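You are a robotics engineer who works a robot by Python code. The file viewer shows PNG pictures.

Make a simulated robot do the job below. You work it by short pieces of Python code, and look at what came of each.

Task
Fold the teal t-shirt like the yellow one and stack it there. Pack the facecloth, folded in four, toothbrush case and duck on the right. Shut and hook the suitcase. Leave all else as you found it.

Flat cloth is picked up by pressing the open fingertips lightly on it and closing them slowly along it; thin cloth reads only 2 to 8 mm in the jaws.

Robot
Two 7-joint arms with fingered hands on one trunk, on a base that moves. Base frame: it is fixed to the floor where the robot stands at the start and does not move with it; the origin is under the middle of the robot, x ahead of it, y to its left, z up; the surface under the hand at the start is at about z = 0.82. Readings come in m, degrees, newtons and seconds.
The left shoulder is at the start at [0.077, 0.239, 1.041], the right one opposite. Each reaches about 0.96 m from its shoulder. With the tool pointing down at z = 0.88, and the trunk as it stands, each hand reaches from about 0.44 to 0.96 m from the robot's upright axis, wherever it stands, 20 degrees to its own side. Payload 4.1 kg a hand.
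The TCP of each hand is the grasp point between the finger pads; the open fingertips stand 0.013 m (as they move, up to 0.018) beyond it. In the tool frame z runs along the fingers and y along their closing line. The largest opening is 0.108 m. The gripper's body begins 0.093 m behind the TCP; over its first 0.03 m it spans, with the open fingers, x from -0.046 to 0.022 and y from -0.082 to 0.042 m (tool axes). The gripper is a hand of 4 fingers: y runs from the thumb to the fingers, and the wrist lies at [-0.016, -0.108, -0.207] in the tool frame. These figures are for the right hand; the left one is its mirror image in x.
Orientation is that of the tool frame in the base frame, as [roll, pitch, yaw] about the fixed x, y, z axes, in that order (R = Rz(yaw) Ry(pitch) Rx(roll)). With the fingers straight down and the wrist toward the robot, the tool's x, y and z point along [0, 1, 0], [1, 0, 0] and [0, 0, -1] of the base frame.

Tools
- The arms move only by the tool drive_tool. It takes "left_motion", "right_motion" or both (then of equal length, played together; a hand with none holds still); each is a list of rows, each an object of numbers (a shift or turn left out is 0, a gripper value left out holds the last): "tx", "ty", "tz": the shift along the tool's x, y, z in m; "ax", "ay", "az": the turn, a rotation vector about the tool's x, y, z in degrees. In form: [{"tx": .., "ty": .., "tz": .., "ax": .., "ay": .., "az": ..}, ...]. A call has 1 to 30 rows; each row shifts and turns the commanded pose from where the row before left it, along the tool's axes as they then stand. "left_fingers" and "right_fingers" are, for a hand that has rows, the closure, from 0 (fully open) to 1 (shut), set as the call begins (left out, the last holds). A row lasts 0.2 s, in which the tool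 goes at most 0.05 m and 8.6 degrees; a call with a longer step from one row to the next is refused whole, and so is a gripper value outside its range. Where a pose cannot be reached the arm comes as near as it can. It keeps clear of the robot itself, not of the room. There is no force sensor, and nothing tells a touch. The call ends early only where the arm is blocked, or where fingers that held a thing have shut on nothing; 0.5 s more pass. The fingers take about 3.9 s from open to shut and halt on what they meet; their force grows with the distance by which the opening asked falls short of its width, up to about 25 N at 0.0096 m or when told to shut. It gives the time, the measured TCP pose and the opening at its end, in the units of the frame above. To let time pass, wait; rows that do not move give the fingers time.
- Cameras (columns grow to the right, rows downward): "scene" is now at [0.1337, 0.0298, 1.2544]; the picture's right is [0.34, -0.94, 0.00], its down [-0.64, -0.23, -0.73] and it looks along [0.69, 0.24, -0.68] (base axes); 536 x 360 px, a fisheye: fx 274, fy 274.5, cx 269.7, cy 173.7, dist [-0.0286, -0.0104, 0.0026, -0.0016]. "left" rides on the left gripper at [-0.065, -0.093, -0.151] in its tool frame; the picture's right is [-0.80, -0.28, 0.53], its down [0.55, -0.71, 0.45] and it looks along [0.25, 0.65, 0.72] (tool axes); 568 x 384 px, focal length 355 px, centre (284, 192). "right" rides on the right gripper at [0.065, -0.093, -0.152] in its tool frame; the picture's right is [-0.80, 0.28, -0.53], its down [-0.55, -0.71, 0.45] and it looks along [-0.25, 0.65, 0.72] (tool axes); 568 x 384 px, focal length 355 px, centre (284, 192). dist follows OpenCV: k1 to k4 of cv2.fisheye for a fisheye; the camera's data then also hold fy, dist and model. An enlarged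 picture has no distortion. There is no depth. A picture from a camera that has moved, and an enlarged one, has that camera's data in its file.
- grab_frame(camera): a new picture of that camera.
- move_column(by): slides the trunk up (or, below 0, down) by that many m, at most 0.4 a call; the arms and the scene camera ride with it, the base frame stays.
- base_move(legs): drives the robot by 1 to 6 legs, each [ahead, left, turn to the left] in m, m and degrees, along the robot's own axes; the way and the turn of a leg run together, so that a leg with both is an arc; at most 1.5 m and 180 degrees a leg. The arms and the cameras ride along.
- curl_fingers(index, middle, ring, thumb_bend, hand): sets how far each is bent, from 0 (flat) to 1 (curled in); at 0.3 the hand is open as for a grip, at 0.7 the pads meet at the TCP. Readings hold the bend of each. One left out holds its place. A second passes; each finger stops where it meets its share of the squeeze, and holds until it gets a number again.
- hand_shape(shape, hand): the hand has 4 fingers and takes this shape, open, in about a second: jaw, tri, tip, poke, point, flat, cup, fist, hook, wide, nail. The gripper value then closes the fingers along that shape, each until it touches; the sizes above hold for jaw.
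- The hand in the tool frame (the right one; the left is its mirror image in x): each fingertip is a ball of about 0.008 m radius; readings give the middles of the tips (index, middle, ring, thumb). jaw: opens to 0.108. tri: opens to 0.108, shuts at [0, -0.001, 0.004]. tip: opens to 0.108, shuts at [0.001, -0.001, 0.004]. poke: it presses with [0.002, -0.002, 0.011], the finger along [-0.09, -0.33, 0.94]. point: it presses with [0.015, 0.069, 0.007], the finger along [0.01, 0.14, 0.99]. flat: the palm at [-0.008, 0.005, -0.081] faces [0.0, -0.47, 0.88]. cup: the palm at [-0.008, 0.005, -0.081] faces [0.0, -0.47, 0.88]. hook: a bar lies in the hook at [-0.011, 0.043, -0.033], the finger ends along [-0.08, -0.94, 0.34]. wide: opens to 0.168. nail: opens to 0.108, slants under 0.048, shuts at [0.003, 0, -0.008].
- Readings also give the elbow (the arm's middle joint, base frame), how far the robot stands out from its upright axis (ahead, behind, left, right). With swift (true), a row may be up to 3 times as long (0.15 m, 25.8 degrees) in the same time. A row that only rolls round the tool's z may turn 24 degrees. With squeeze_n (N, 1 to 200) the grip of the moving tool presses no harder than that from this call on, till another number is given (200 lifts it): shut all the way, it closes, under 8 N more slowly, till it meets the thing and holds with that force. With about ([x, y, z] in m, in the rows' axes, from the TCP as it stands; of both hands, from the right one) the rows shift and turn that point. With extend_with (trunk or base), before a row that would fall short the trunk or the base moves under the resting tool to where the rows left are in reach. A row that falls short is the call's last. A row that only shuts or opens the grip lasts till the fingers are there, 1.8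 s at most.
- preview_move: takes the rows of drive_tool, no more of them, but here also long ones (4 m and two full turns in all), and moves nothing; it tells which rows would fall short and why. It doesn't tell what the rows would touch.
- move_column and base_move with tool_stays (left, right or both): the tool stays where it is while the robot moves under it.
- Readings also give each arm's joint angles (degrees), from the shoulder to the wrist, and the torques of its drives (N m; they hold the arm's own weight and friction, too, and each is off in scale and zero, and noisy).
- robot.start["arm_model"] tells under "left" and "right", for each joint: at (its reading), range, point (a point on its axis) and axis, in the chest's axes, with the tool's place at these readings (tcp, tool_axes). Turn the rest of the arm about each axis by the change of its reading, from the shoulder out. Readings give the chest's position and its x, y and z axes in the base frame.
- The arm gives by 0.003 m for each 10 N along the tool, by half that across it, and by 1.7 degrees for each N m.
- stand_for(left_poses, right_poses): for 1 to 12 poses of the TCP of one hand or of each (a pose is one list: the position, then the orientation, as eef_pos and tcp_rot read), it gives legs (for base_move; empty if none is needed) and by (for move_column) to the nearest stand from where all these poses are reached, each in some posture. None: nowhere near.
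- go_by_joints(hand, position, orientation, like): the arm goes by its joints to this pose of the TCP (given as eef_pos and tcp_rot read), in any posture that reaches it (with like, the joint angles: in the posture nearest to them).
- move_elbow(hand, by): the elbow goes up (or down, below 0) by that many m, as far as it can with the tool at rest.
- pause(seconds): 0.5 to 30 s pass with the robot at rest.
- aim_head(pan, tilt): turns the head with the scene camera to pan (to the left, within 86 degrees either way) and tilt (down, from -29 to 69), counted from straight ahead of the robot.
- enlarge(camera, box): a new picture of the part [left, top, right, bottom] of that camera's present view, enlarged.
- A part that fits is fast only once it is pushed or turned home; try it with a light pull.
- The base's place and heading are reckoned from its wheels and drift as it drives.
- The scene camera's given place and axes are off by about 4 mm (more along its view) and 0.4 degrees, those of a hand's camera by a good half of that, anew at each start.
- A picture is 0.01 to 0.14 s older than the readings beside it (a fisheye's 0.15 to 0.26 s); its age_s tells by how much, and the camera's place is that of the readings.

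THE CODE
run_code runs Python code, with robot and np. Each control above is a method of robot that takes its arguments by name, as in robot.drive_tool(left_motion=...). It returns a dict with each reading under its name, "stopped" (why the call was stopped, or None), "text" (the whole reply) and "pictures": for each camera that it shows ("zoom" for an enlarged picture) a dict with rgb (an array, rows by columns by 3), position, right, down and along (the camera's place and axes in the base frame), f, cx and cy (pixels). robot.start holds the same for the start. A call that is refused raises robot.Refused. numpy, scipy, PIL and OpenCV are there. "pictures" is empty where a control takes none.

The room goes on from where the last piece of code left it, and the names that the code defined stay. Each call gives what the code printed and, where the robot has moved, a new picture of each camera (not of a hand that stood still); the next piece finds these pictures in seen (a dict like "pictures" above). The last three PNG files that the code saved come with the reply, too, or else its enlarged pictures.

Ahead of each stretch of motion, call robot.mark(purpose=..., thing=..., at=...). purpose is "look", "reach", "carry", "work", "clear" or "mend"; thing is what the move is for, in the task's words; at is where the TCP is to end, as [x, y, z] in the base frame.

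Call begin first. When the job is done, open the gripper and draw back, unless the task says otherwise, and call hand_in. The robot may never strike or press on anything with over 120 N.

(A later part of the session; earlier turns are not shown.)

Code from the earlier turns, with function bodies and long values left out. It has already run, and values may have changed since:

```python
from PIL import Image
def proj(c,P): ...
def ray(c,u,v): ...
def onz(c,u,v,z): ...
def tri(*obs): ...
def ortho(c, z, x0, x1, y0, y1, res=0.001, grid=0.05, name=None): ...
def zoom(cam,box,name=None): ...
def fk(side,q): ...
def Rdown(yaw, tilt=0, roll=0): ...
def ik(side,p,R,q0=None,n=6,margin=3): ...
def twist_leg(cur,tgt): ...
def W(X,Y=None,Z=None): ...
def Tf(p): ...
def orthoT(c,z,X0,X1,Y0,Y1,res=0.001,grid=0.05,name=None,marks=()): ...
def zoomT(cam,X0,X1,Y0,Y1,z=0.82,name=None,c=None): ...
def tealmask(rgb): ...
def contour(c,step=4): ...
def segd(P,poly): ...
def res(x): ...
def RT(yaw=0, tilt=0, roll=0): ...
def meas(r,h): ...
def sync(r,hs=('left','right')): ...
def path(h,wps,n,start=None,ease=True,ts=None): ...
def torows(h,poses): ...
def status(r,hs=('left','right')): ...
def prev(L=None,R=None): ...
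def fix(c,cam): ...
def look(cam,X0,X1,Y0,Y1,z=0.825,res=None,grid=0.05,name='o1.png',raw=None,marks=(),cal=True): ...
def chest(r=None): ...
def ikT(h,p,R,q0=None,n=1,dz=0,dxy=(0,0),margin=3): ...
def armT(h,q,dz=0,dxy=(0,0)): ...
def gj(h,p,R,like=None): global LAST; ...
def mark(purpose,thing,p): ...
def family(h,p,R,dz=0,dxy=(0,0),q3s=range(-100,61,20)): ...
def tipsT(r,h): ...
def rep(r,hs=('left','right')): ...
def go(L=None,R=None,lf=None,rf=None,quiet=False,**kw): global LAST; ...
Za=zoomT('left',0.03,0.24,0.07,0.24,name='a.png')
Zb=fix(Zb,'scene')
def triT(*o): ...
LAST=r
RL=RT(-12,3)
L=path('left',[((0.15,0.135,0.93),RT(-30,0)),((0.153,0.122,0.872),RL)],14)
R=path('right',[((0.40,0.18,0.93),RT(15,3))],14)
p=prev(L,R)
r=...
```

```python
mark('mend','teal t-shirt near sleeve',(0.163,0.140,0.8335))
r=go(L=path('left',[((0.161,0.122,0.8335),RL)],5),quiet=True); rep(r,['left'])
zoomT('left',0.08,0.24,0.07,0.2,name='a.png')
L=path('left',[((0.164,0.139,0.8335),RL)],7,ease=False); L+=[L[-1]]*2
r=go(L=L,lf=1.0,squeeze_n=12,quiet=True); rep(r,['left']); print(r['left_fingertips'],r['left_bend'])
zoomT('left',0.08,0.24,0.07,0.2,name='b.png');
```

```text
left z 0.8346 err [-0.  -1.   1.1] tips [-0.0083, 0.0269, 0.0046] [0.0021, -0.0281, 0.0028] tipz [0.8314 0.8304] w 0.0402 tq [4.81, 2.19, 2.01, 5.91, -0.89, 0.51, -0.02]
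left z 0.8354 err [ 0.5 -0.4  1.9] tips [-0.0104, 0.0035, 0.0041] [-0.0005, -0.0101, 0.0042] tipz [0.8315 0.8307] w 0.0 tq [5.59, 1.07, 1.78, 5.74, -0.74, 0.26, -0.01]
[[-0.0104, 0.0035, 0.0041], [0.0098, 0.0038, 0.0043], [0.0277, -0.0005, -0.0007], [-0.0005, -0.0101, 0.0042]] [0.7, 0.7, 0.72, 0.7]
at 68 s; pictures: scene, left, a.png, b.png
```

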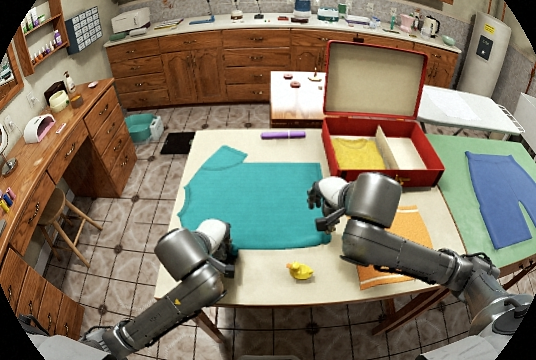

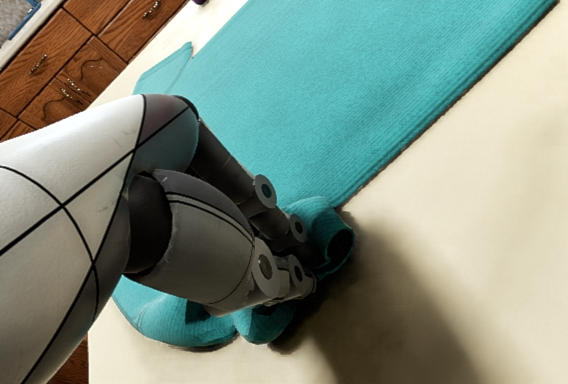

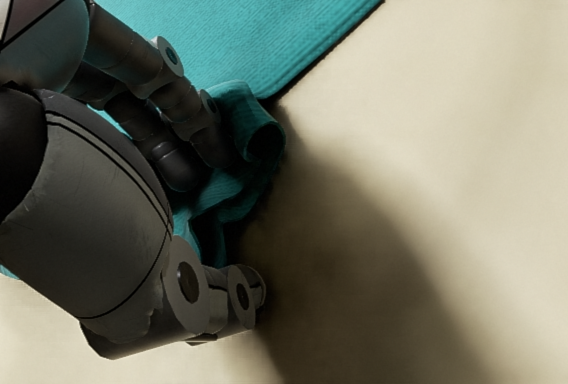

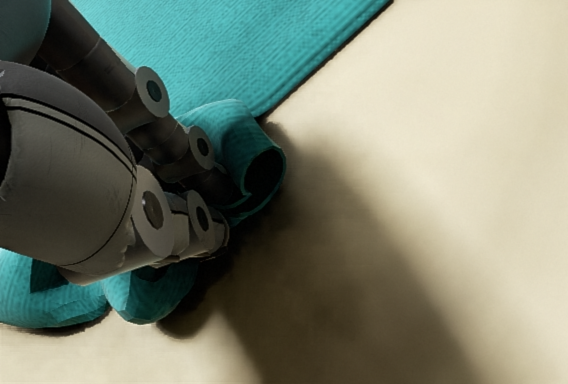

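```python
mark('work','teal t-shirt: fold near side in',(0.16,0.17,0.89))
r=go(L=path('left',[((0.162,0.145,0.86),RL),((0.16,0.17,0.89),RT(-10,-5))],7)); print(r['left_fingertips'])
zoom('left',[170,130,420,384],'a.png'); zoom('right',[0,0,300,300],'b.png');
```

```text
t 70.0 stopped None chest 1.24
  left T [0.1596 0.1694 0.8897] err [-0.4 -0.6 -0.3] rot [0.1 0.1 0.2] w 0.0 elbow [-0.07 -0.11  0.9 ] q [18.5, 19.9, -38.1, 131.8, 9.0, -105.7, 40.5]
[[-0.0091, 0.0021, 0.0044], [0.0096, 0.0034, 0.0057], [0.0277, -0.0005, -0.0007], [-0.0008, -0.0075, 0.0034]]
at 70 s; pictures: scene, left, a.png, b.png
```

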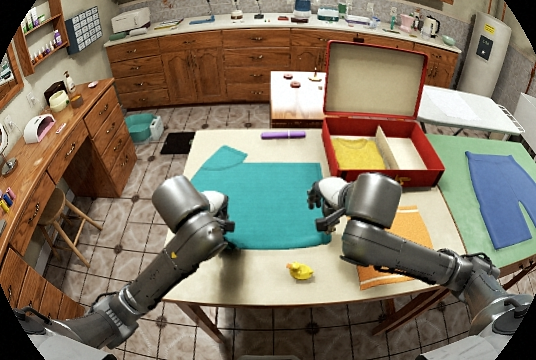

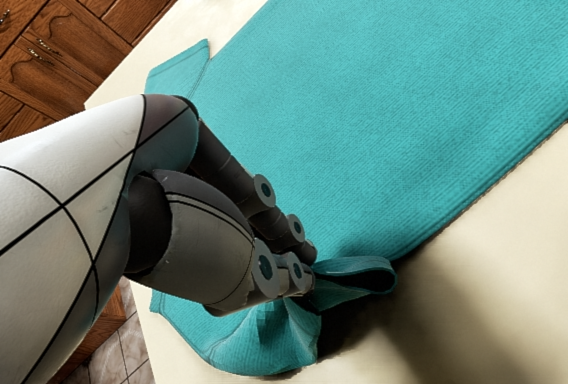

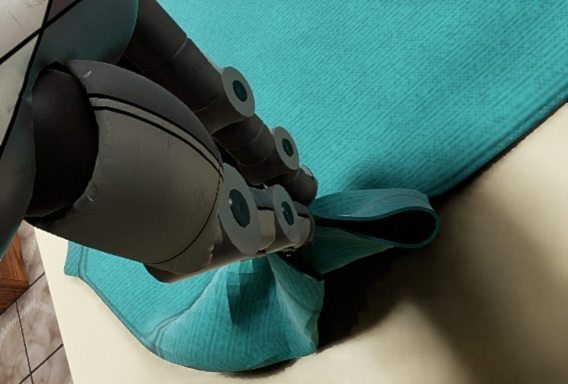

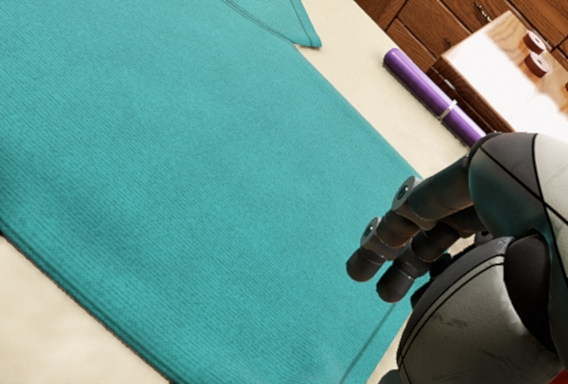

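```python
mark('work','teal t-shirt: fold near side in',(0.156,0.235,0.945))
L=path('left',[((0.156,0.235,0.945),RT(-15,-12))],8)
p=prev(L)
if 'every row' in p['text']:
    r=go(L=L); print(r['left_fingertips'])
    zoom('left',[170,130,420,384],'a.png'); zoomT('scene',0.0,0.5,0.08,0.45,name='b.png');
```

```text
every row is in reach
left fingertips at the last pose, as now bent (base frame): [[0.655, 0.13, 0.94], [0.638, 0.137, 0.939], [0.619, 0.141, 0.946], [0.644, 0.123, 0.944]]
t 72.8 stopped None chest 1.24
  left T [0.1561 0.2341 0.9464] err [ 0.1 -0.9  1.4] rot [-0.1 -0.1  0.2] w 0.0 elbow [-0.07 -0.01  0.96] q [34.1, 22.9, -31.5, 123.2, 29.9, -111.3, 40.1]
[[-0.0076, 0.0021, 0.0038], [0.0097, 0.0028, 0.004], [0.027, 0.0037, -0.0002], [-0.0008, -0.0075, 0.0034]]
at 73 s; pictures: scene, left, a.png, b.png
```

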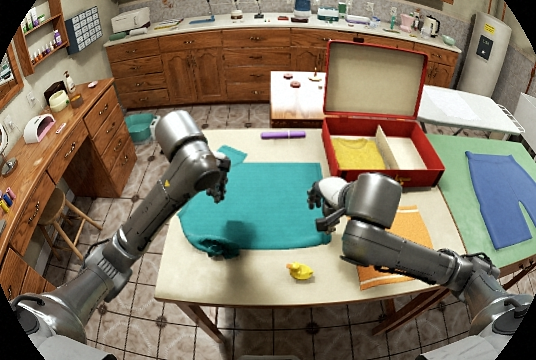

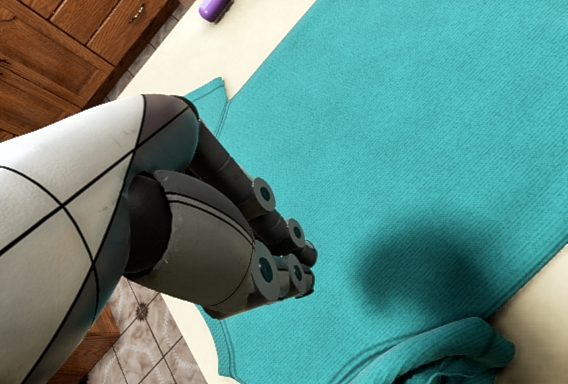

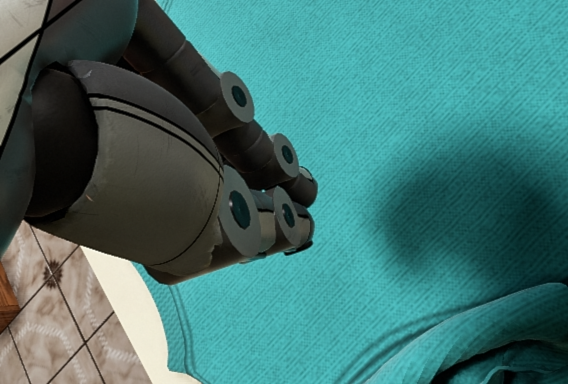

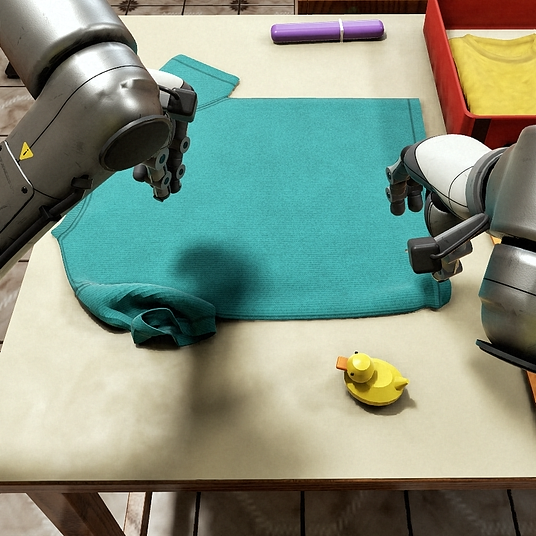

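```python
Zb=fix(zoomT('scene',0.03,0.24,0.07,0.24,name='b.png'),'scene')
PS=look('scene',-0.03,0.52,0.02,0.62,z=0.824,res=0.0007,grid=0.05,name='o1.png')
Za=zoom('left',[300,250,568,384],'a.png')
```

```text
at 75 s; pictures: b.png, o1.png, a.png
```

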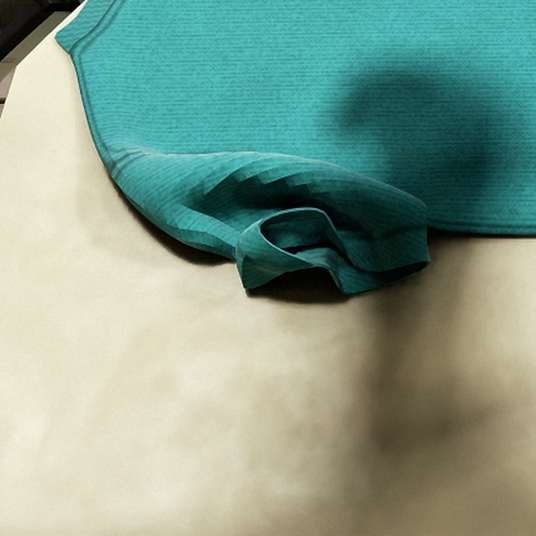

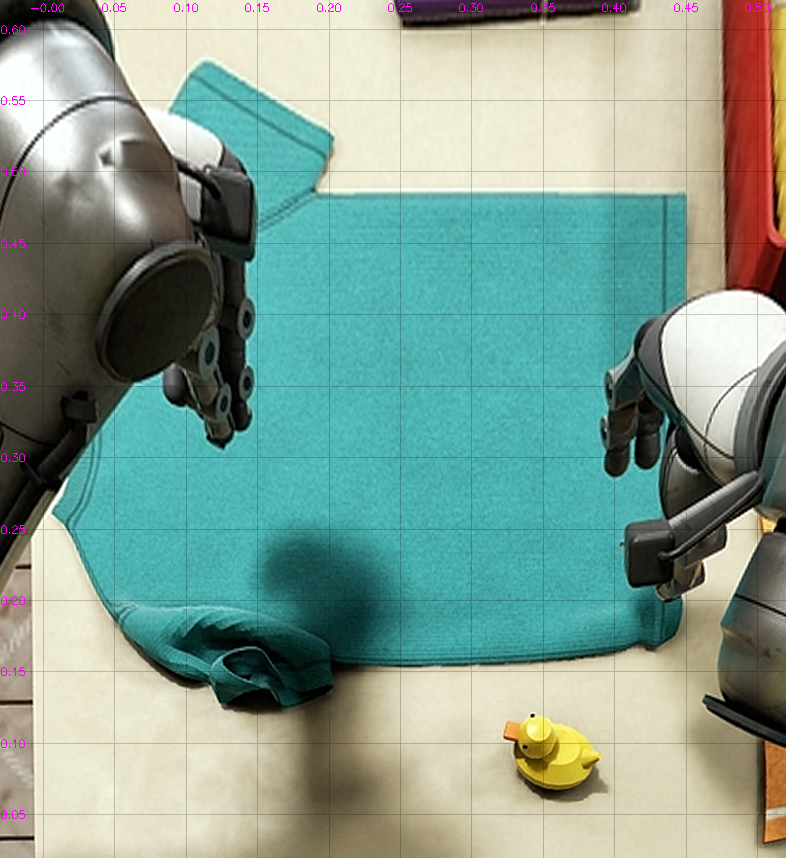

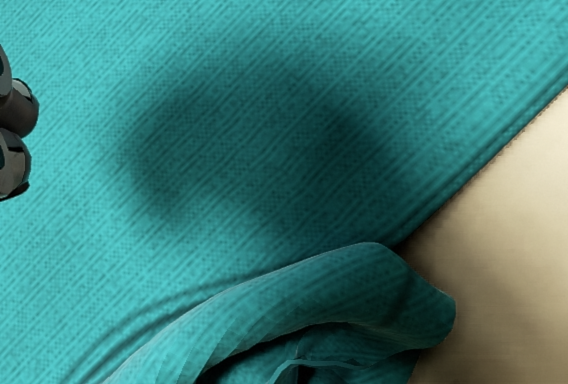

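```python
print(triT((Za,300,362),(Zb,290,210)),triT((Za,455,305),(Zb,428,262)))
mark('mend','teal t-shirt near sleeve',(0.157,0.14,0.835))
RL=RT(-12,3)
L=path('left',[((0.155,0.145,0.90),RL),((0.155,0.139,0.875),RL),((0.155,0.139,0.835),RL)],13)
p=prev(L)
r=go(L=L,lf=0.56,quiet=True); rep(r,['left']); print(tipsT(r,'left').round(4))
zoom('left',[170,130,420,384],'a.png')
r=go(L=path('left',[((0.157,0.146,0.835),RL)],6,ease=False),lf=0.86,squeeze_n=5,quiet=True); rep(r,['left']); print(r['left_fingertips'],r['left_bend'])
zoom('left',[170,130,420,384],'b.png');
```

```text
(array([0.1522, 0.1512, 0.8499]), [0.0078, 0.0078]) (array([0.2036, 0.1361, 0.8319]), [0.0008, 0.0008])
every row is in reach
left fingertips at the last pose, as now bent (base frame): [[0.645, 0.035, 0.832], [0.628, 0.042, 0.832], [0.611, 0.048, 0.836], [0.635, 0.028, 0.832]]
left z 0.8364 err [ 0.3 -0.6  1.4] tips [-0.0082, 0.0322, 0.0054] [0.0031, -0.0315, 0.0028] tipz [0.8326 0.832 ] w 0.0481 tq [6.21, 3.76, 3.09, 6.13, -0.96, 0.42, 0.0]
[[0.1701 0.1684 0.8326]
 [0.1519 0.1713 0.8337]
 [0.1348 0.1754 0.8374]
 [0.1458 0.1084 0.832 ]]
left z 0.8359 err [ 0.3 -1.1  0.9] tips [-0.0076, 0.0104, 0.0022] [-0.0001, -0.0112, 0.002] tipz [0.8342 0.8333] w 0.014 tq [6.95, 3.12, 3.03, 6.38, -1.07, 0.57, 0.04]
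[[-0.0076, 0.0104, 0.0022], [0.0101, 0.0125, 0.0042], [0.028, 0.0086, 0.0006], [-0.0001, -0.0112, 0.002]] [0.7, 0.67, 0.69, 0.64]
at 80 s; pictures: scene, left, a.png, b.png
```

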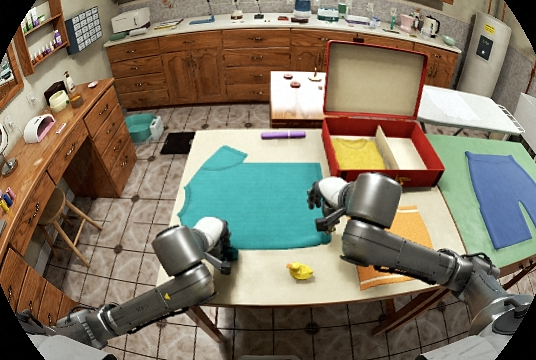

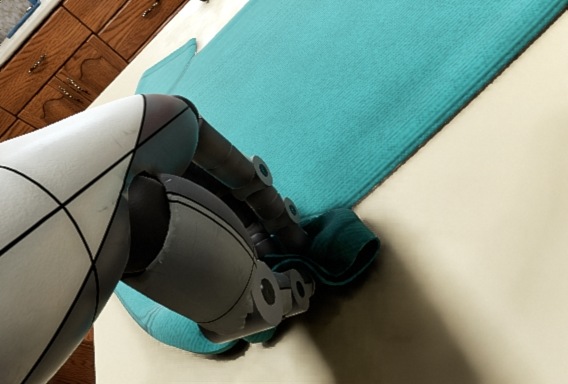

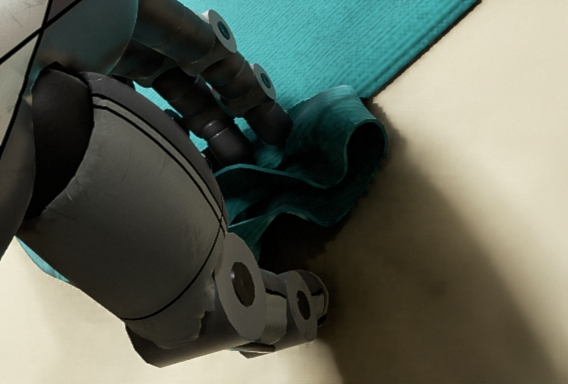

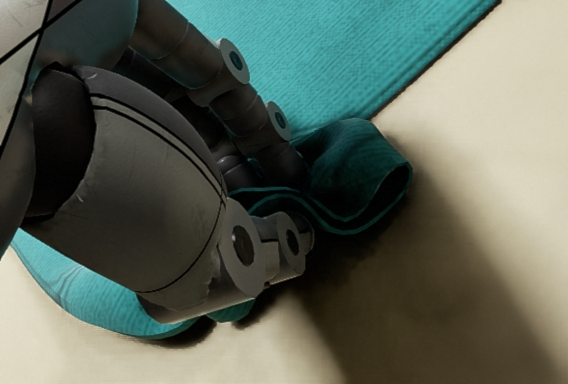

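```python
r=go(L=path('left',[((0.157,0.148,0.835),RL)],5,ease=False),lf=1.0,squeeze_n=5,quiet=True); rep(r,['left']); print(r['left_fingertips'],r['left_bend'])
zoom('left',[200,190,380,340],'a.png')
mark('work','teal t-shirt: fold near side in',(0.157,0.165,0.885))
r=go(L=path('left',[((0.157,0.152,0.86),RL),((0.157,0.165,0.885),RT(-12,-3))],6),quiet=True); rep(r,['left']); print(r['left_fingertips'],r['left_bend'])
zoom('left',[200,190,380,340],'b.png');
```

```text
left z 0.8362 err [-0.2 -1.   1.2] tips [-0.0088, 0.0053, 0.0045] [-0.0012, -0.009, 0.0022] tipz [0.832  0.8335] w 0.0046 tq [6.86, 3.12, 3.06, 6.21, -1.08, 0.52, 0.0]
[[-0.0088, 0.0053, 0.0045], [0.0099, 0.0071, 0.0031], [0.0285, 0.0034, 0.0005], [-0.0012, -0.009, 0.0022]] [0.7, 0.7, 0.71, 0.68]
left z 0.8854 err [-0.7 -1.3  0.4] tips [-0.0091, 0.0059, 0.0025] [-0.0012, -0.009, 0.0022] tipz [0.8826 0.8837] w 0.0043 tq [9.69, 3.26, 3.9, 6.08, -1.2, 1.01, 0.03]
[[-0.0091, 0.0059, 0.0025], [0.0099, 0.0071, 0.0031], [0.0285, 0.0034, 0.0005], [-0.0012, -0.009, 0.0022]] [0.71, 0.7, 0.71, 0.68]
at 83 s; pictures: scene, left, a.png, b.png
```

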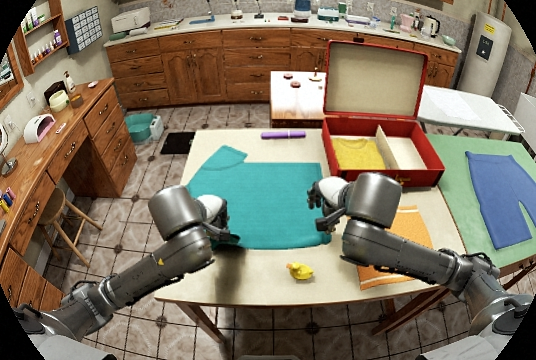

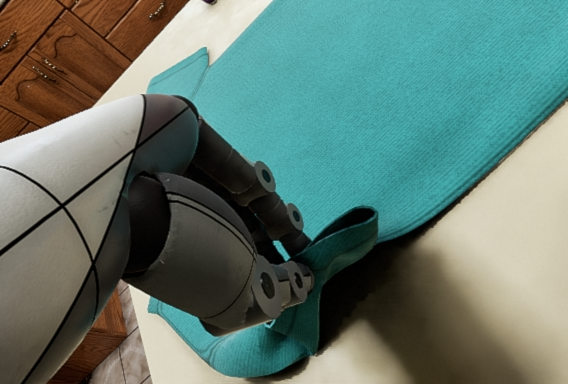

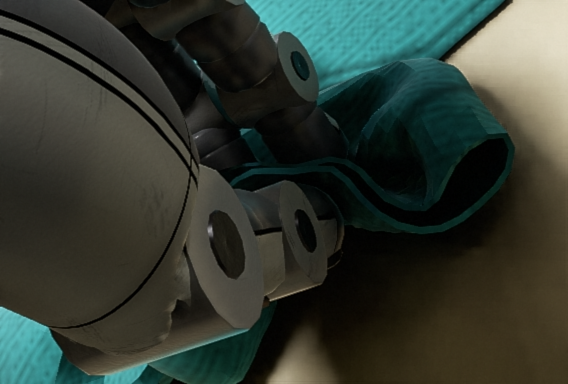

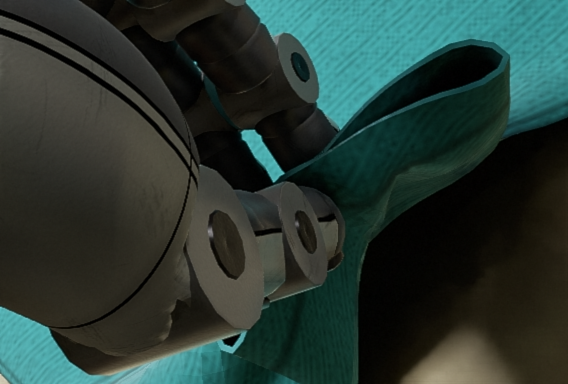

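```python
mark('work','teal t-shirt: fold near side in',(0.152,0.215,0.92))
r=go(L=path('left',[((0.152,0.215,0.92),RT(-12,-12))],6),quiet=True); rep(r,['left']); print(r['left_fingertips'],r['left_bend'])
zoom('left',[200,190,380,340],'a.png'); zoomT('scene',0.0,0.5,0.08,0.45,name='b.png');
```

```text
t 84.9 stopped stopped in row 6 (left hand): the held thing left the tool; the commanded pose is now the measured one chest 1.24
  left T [0.1517 0.2139 0.921 ] err [-0.3 -1.1  1. ] rot [-0.1  0.   0.1] w 0.0 elbow [-0.12 -0.02  0.98] q [33.3, 30.5, -39.6, 126.6, 31.3, -105.8, 50.6]
left z 0.921 err [0. 0. 0.] tips [-0.0078, 0.004, 0.0043] [-0.001, -0.007, 0.0033] tipz [0.916  0.9192] w 0.0 tq [11.27, 4.31, 4.84, 4.45, -1.0, 0.42, -0.03]
[[-0.0078, 0.004, 0.0043], [0.0099, 0.0035, 0.0039], [0.028, 0.0036, 0.0001], [-0.001, -0.007, 0.0033]] [0.71, 0.71, 0.71, 0.71]
at 85 s; pictures: scene, left, a.png, b.png
```

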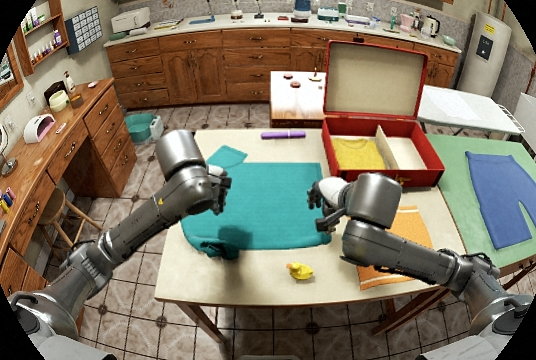

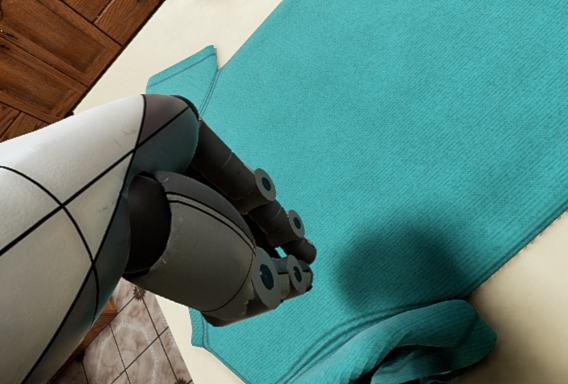

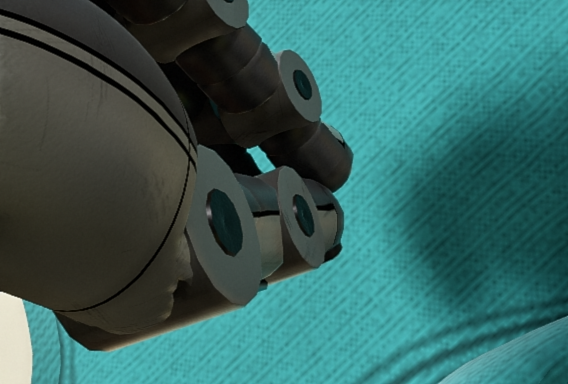

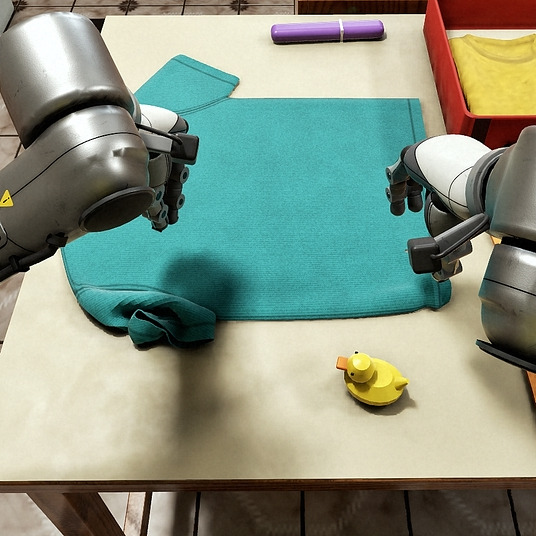

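```python
Zb=fix(zoomT('scene',0.03,0.24,0.07,0.24,name='b.png'),'scene')
Za=zoom('left',[260,250,540,384],'a.png')
orthoT(Zb,0.84,0.03,0.24,0.07,0.24,res=0.0003,grid=0.02,name='o1.png');
```

```text
at 85 s; pictures: b.png, a.png, o1.png
```

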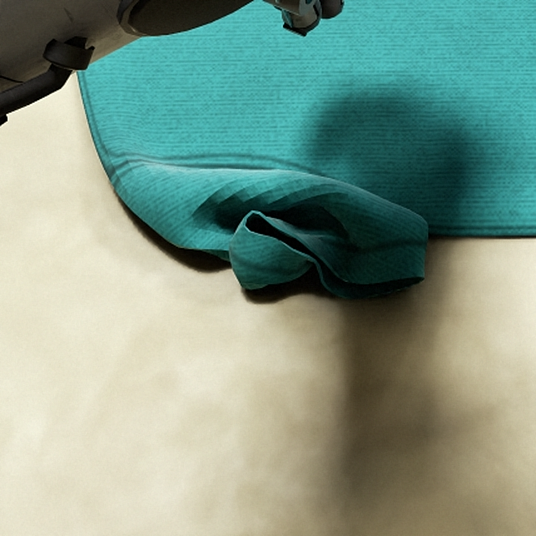

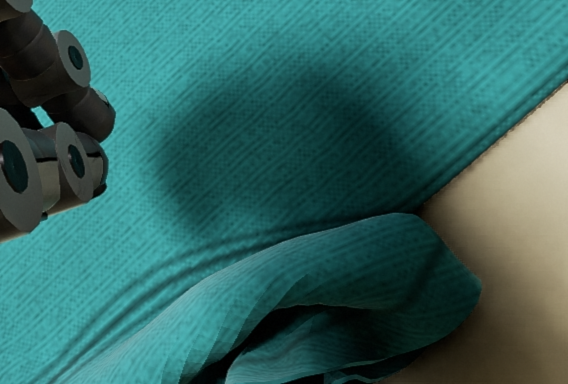

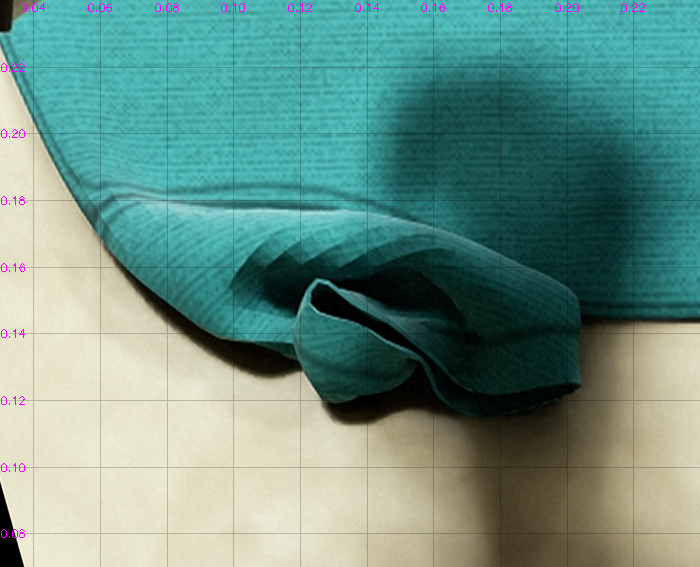

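```python
mark('mend','teal t-shirt near sleeve',(0.137,0.146,0.835))
RL=RT(-12,3)
L=path('left',[((0.138,0.145,0.895),RL),((0.137,0.137,0.872),RL),((0.137,0.137,0.835),RL)],12)
r=go(L=L,lf=0.56,quiet=True); rep(r,['left'])
zoom('left',[170,130,420,384],'a.png')
L=path('left',[((0.139,0.152,0.835),RL)],9,ease=False); L+=[L[-1]]*2
r=go(L=L,lf=1.0,squeeze_n=200,quiet=True); rep(r,['left']); print(r['left_fingertips'],r['left_bend'])
zoom('left',[200,190,380,340],'b.png');
```

```text
left z 0.8353 err [-0.   0.3  0.3] tips [-0.009, 0.0322, 0.0043] [0.0034, -0.0316, 0.0031] tipz [0.8327 0.8306] w 0.0473 tq [6.32, 5.01, 3.53, 6.18, -1.11, 0.57, -0.01]
left z 0.8357 err [0.  0.4 0.7] tips [-0.0088, 0.0006, 0.0044] [-0.001, -0.0116, 0.0052] tipz [0.8313 0.8299] w 0.0 tq [6.24, 4.83, 2.81, 4.99, -0.81, 0.27, -0.01]
[[-0.0088, 0.0006, 0.0044], [0.0097, 0.0018, 0.0055], [0.0286, 0.0014, -0.0003], [-0.001, -0.0116, 0.0052]] [0.7, 0.71, 0.71, 0.7]
at 91 s; pictures: scene, left, a.png, b.png
```

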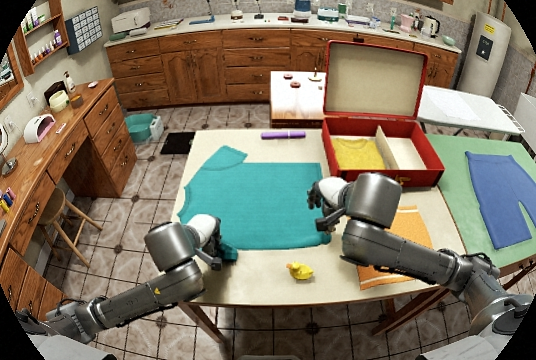

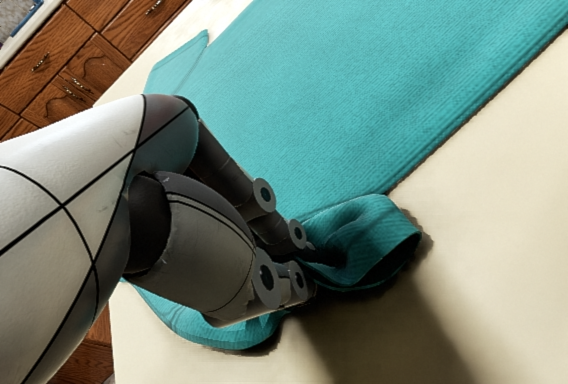

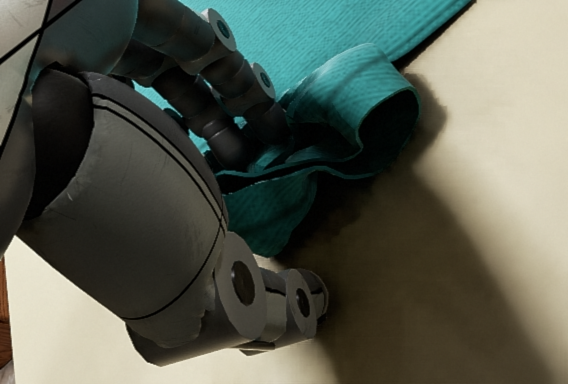

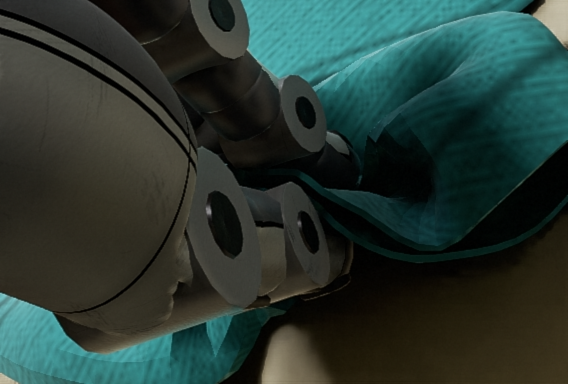

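```python
mark('work','teal t-shirt: fold near side in',(0.137,0.335,0.865))
L=path('left',[((0.139,0.165,0.868),RT(-12,1)),((0.138,0.215,0.897),RT(-10,-4)),((0.137,0.28,0.893),RT(-6,-10)),((0.137,0.335,0.865),RT(-3,-15))],9)
r=go(L=L,quiet=True); rep(r,['left']); print(r['left_fingertips'],r['left_bend'])
zoom('left',[170,130,420,384],'a.png'); zoomT('scene',0.0,0.5,0.08,0.45,name='b.png');
```

```text
left z 0.8605 err [ 0.1 -5.7 -4.5] tips [-0.0064, -0.0026, 0.0035] [-0.0002, -0.0138, 0.0053] tipz [0.8578 0.8591] w 0.0 tq [21.15, 8.19, 9.98, 5.82, -3.38, 3.18, 0.26]
[[-0.0064, -0.0026, 0.0035], [0.0089, -0.0037, 0.0036], [0.0282, -0.0006, 0.0], [-0.0002, -0.0138, 0.0053]] [0.72, 0.73, 0.72, 0.7]
at 93 s; pictures: scene, left, a.png, b.png
```

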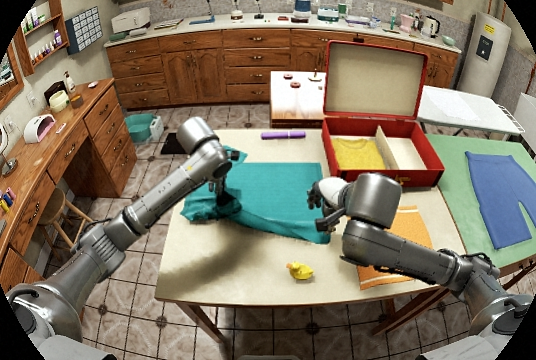

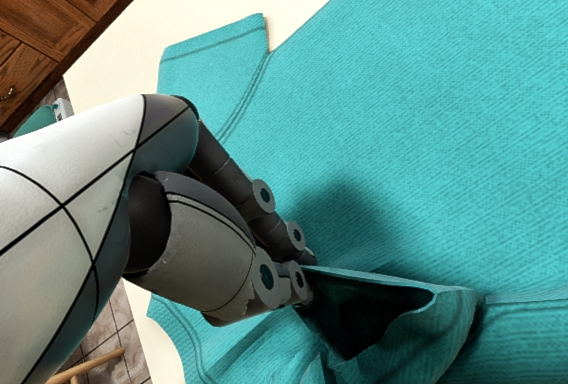

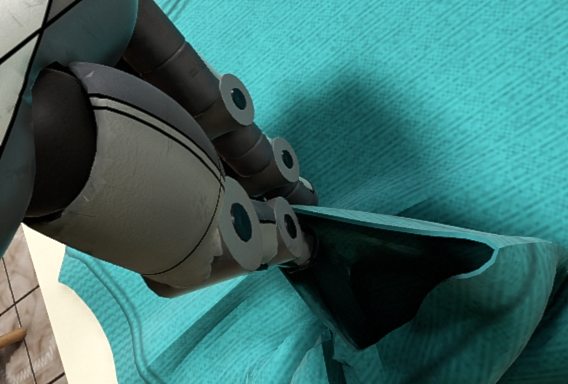

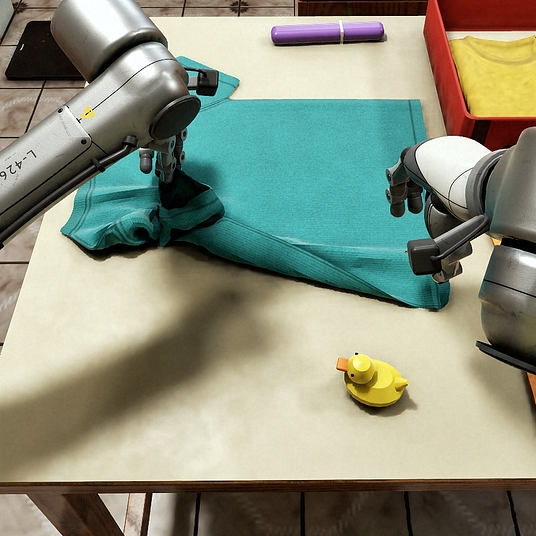

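```python
status(LAST,['left'])
Zb=fix(zoomT('scene',0.04,0.22,0.20,0.36,name='a.png'),'scene')
Za=zoom('left',[230,250,450,384],'b.png')
PS=look('scene',-0.03,0.52,0.1,0.62,z=0.824,res=0.0007,grid=0.05,name='o1.png')
```

```text
t 92.9 stopped None chest 1.24
  left T [0.1371 0.3293 0.8605] err [ 0.1 -5.7 -4.5] rot [ 0.5  0.1 -0. ] w 0.0 elbow [-0.08  0.02  0.99] q [40.3, 26.5, -40.1, 97.6, 31.5, -93.1, 47.6]
at 93 s; pictures: a.png, b.png, o1.png
```

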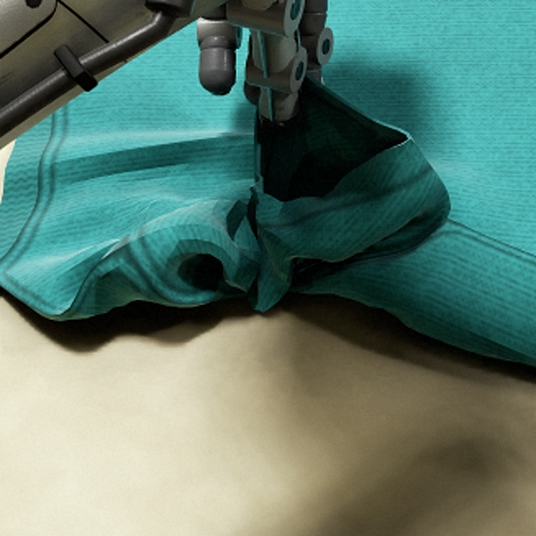

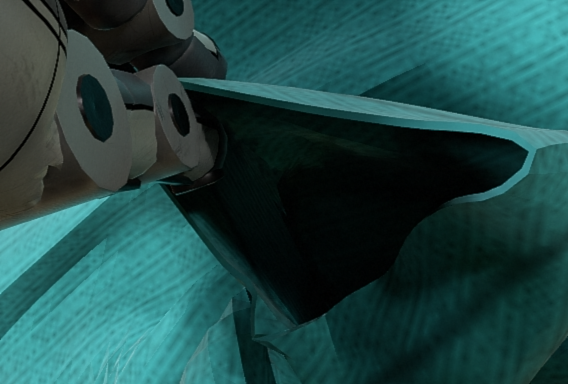

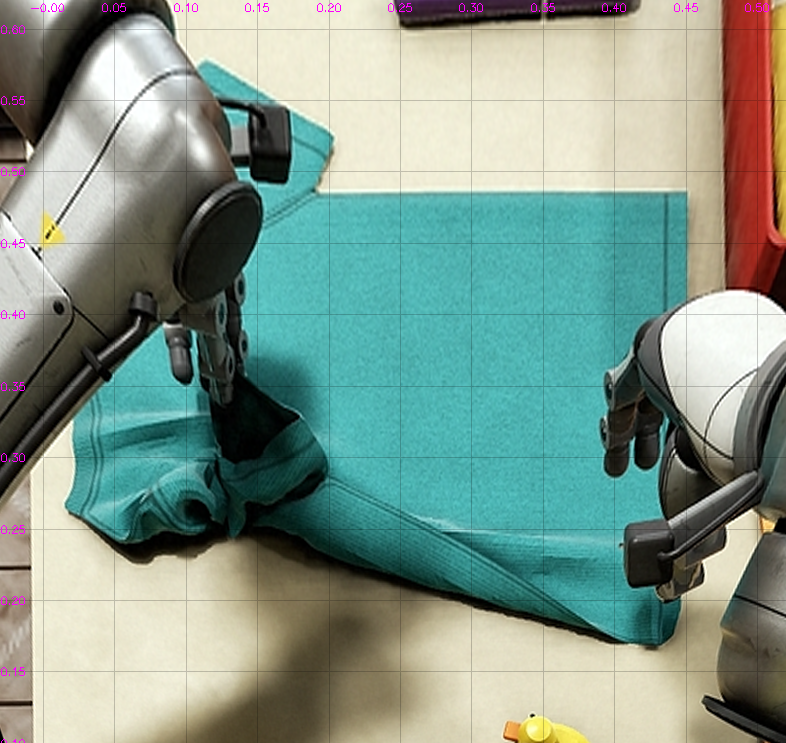

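```python
mark('mend','teal t-shirt sleeve snagged on the table',(0.134,0.255,0.915))
r=go(L=path('left',[((0.136,0.29,0.885),RT(-5,-10)),((0.134,0.256,0.905),RT(-5,-5))],7),quiet=True); rep(r,['left'])
zoomT('scene',0.04,0.22,0.20,0.36,name='a.png')
for z in (0.915,0.923):
    r=go(L=path('left',[((0.134,0.254,z),RT(-5,-5))],2),quiet=True); rep(r,['left'])
zoomT('scene',0.04,0.22,0.20,0.36,name='b.png');
```

```text
left z 0.9024 err [-0.4  0.1 -2.6] tips [-0.0088, 0.0004, 0.0047] [-0.0007, -0.0081, 0.0035] tipz [0.8977 0.8996] w 0.0 tq [14.47, 3.53, 6.45, 6.51, -1.34, 1.96, 0.23]
left z 0.9092 err [-0.5 -0.4 -5.8] tips [-0.0097, 0.0016, 0.0042] [-0.0006, -0.0062, 0.0025] tipz [0.9048 0.9073] w 0.0 tq [17.6, 5.65, 9.33, 8.35, -2.56, 1.51, 0.11]
left z 0.9165 err [-1.   0.3 -6.5] tips [-0.0113, 0.0026, 0.0049] [-0.0019, -0.0049, 0.0035] tipz [0.9113 0.9134] w 0.0 tq [19.56, 4.71, 10.37, 9.53, -3.03, 2.17, 0.21]
at 98 s; pictures: scene, left, a.png, b.png
```

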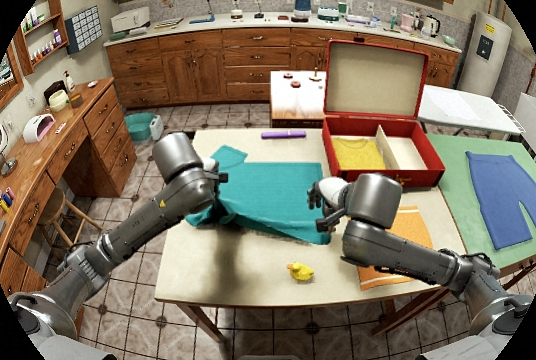

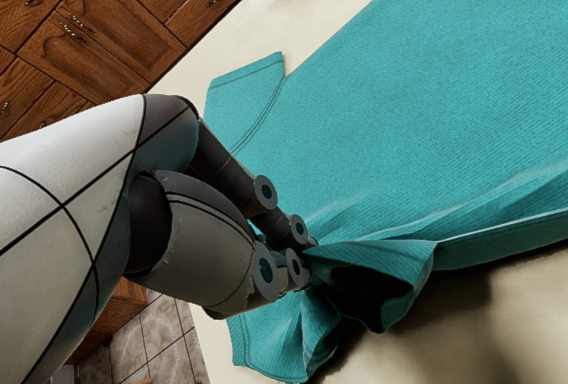

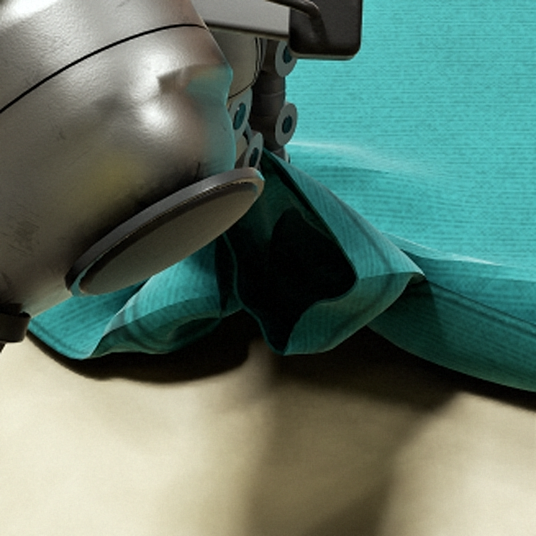

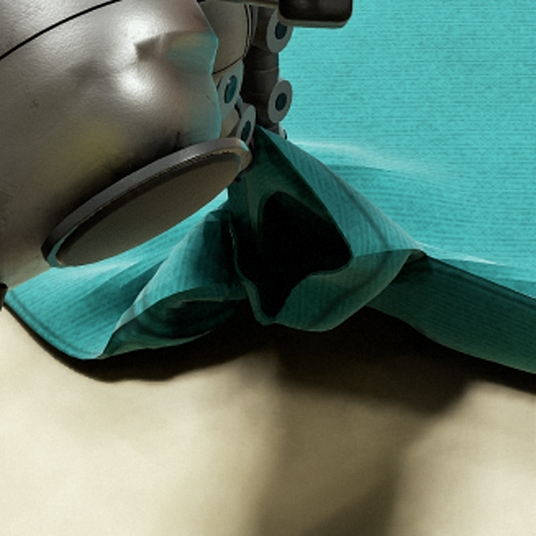

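```python
mark('look','snag under the teal sleeve',(0.36,0.16,0.91))
n=10
L=path('left',[((0.134,0.254,0.909),RT(-5,-5))],3); L+=[L[-1]]*(n-3)
R=path('right',[((0.36,0.16,0.915),RT(68,10))],n)
p=prev(L,R)
r=go(L,R,quiet=True); rep(r,['left'])
Zr=zoomT('right',0.04,0.22,0.17,0.36,z=0.85,name='a.png')
```

```text
every row is in reach
left fingertips at the last pose, as now bent (base frame): [[0.637, 0.154, 0.904], [0.614, 0.15, 0.907], [0.598, 0.158, 0.909], [0.627, 0.148, 0.906]]
right fingertips at the last pose, as now bent (base frame): [[0.804, 0.049, 0.918], [0.814, 0.066, 0.918], [0.821, 0.081, 0.922], [0.876, 0.027, 0.906]]
left z 0.9075 err [ 0.2  0.6 -1.5] tips [-0.0114, 0.004, 0.0052] [-0.0019, -0.0049, 0.0035] tipz [0.9019 0.9044] w 0.0 tq [14.18, 5.04, 6.95, 6.55, -1.7, 1.08, 0.06]
at 101 s; pictures: scene, right, left, a.png
```

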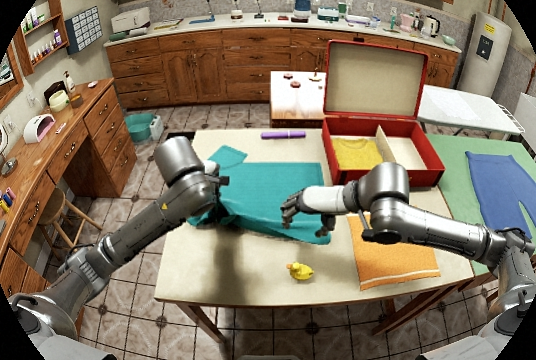

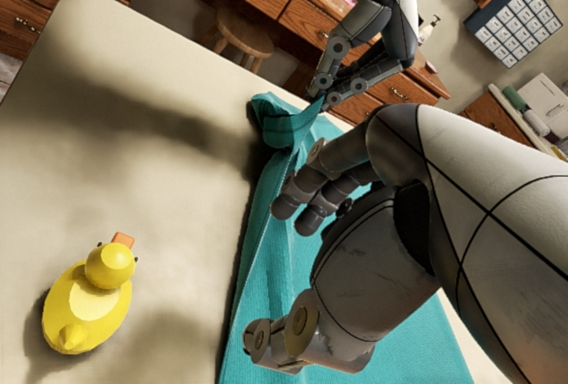

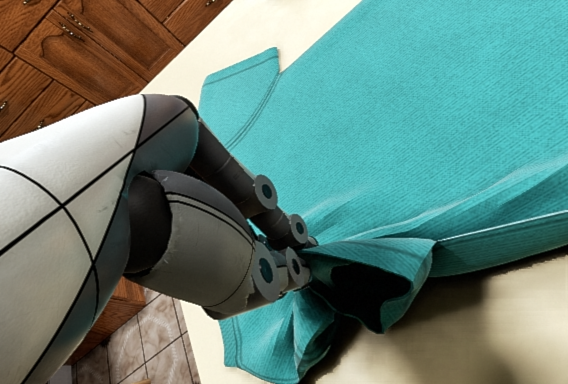

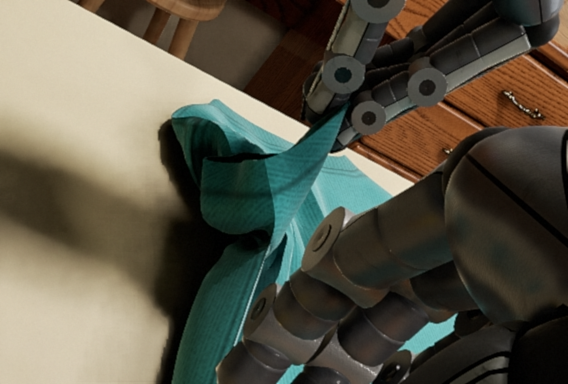

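```python
def bright(p,name,g=0.45):
    Image.fromarray((255*(p['rgb']/255.)**g).astype(np.uint8)).save(name); return p
Zs=fix(bright(zoomT('scene',0.07,0.19,0.21,0.33,z=0.835),'a.png'),'scene')
Zl=bright(zoom('left',[270,230,430,384]),'b.png')
Zr=bright(zoom('right',[235,85,340,185]),'c.png')
```

```text
at 102 s; pictures: a.png, b.png, c.png
```

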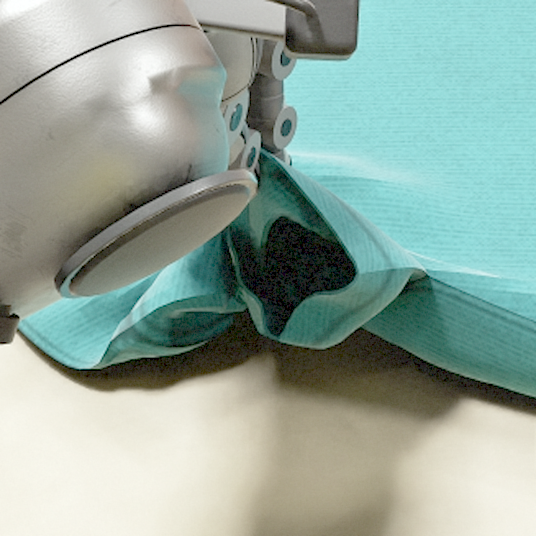

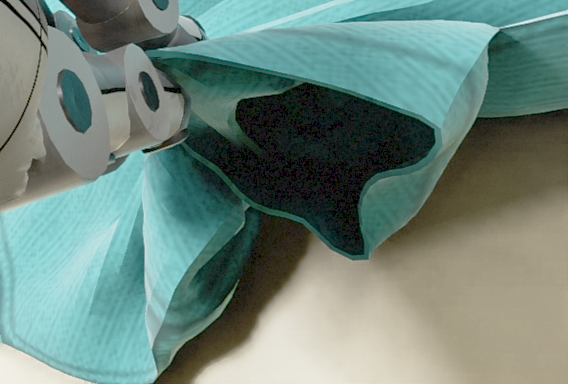

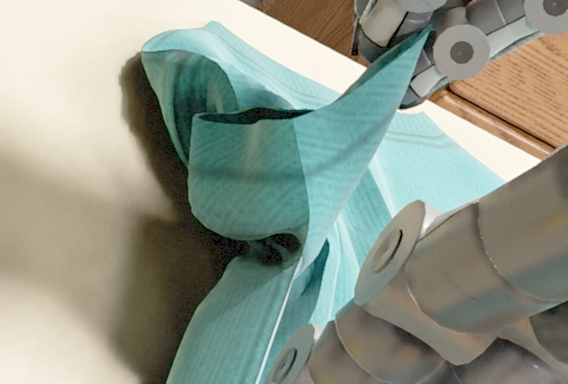

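```python
print(Tf(onz(Zs,240,305,0.822)))
mark('mend','teal t-shirt sleeve snagged on the table',(0.134,0.215,0.865))
L=path('left',[((0.134,0.215,0.865),RT(-8,5))],6); R=path('right',[((0.38,0.18,0.95),RT(45,5))],6)
r=go(L,R,quiet=True); rep(r,['left'])
r=robot.base_move(legs=[[-0.2,0,0]],tool_stays='left'); LAST=r; print(r['stopped'],Tf(r['robot x, y, heading'][:2]+[0])); status(r); sync(r)
zoomT('scene',0.0,0.5,0.0,0.45,name='a.png');
```

```text
[0.12275373 0.25343921 0.822     ]
left z 0.865 err [-0.2 -0.1  0. ] tips [-0.0114, 0.004, 0.0052] [-0.001, -0.0044, 0.0028] tipz [0.8602 0.8618] w 0.0 tq [8.82, 5.41, 4.51, 5.51, -1.06, 0.61, -0.06]
None [ 0.27916369 -0.52436465  0.        ]
t 109.0 stopped None chest 1.24
  left T [0.1328 0.2159 0.8648] err [-1.2  0.9 -0.2] rot [ 0.  -0.2 -0. ] w 0.0 elbow [-0.1  -0.18  1.  ] q [39.9, 28.3, -42.6, 91.5, 19.6, -68.5, 44.5]
  right T [ 0.3804 -0.0191  0.9501] err [ 4.000e-01 -1.991e+02  1.000e-01] rot [ 0.1 -0.1 -0.1] w 0.0589 elbow [ 0.78 -0.24  1.05] q [33.3, 50.9, -48.3, 139.5, 37.5, -71.5, 36.3]
at 109 s; pictures: scene, right, left, a.png
```

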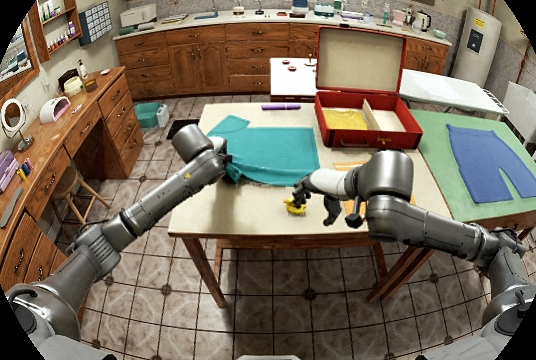

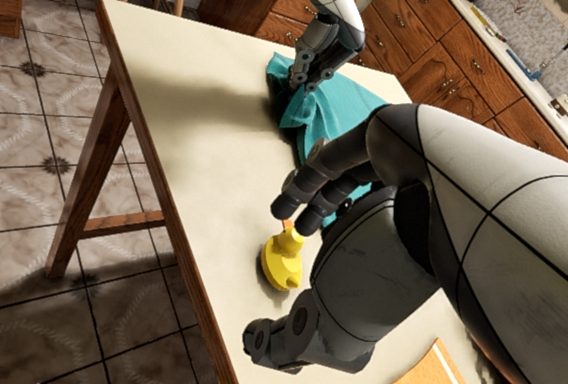

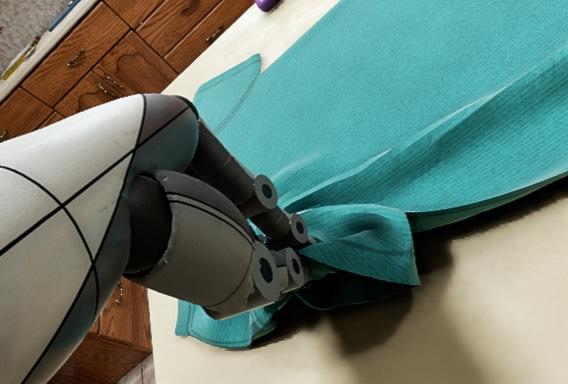

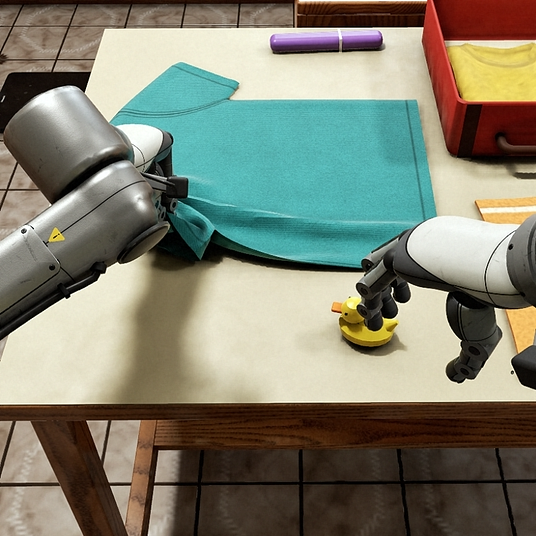

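```python
mark('mend','teal t-shirt sleeve snagged on the table',(0.125,0.06,0.85))
RL=RT(-8,12)
r=go(L=path('left',[((0.128,0.15,0.85),RL)],7),quiet=True); rep(r,['left'])
r=go(L=path('left',[((0.125,0.07,0.85),RL)],8),quiet=True); rep(r,['left'])
bright(zoomT('right',0.04,0.22,0.03,0.26,z=0.83),'a.png',0.7); zoomT('scene',0.0,0.5,0.0,0.45,name='b.png');
```

```text
left z 0.8484 err [-1.7  4.7 -1.6] tips [-0.0122, 0.0067, 0.0071] [-0.0028, -0.001, 0.0013] tipz [0.8429 0.8469] w 0.0 tq [9.57, 3.61, 2.64, 8.94, -0.12, -0.02, 0.0]
left z 0.8484 err [-1.4  4.4 -1.6] tips [-0.0115, 0.008, 0.0059] [-0.0028, 0.0009, 0.0012] tipz [0.8443 0.8474] w 0.0 tq [7.12, 4.2, 1.73, 8.74, -0.09, -0.25, -0.09]
at 113 s; pictures: scene, left, a.png, b.png
```

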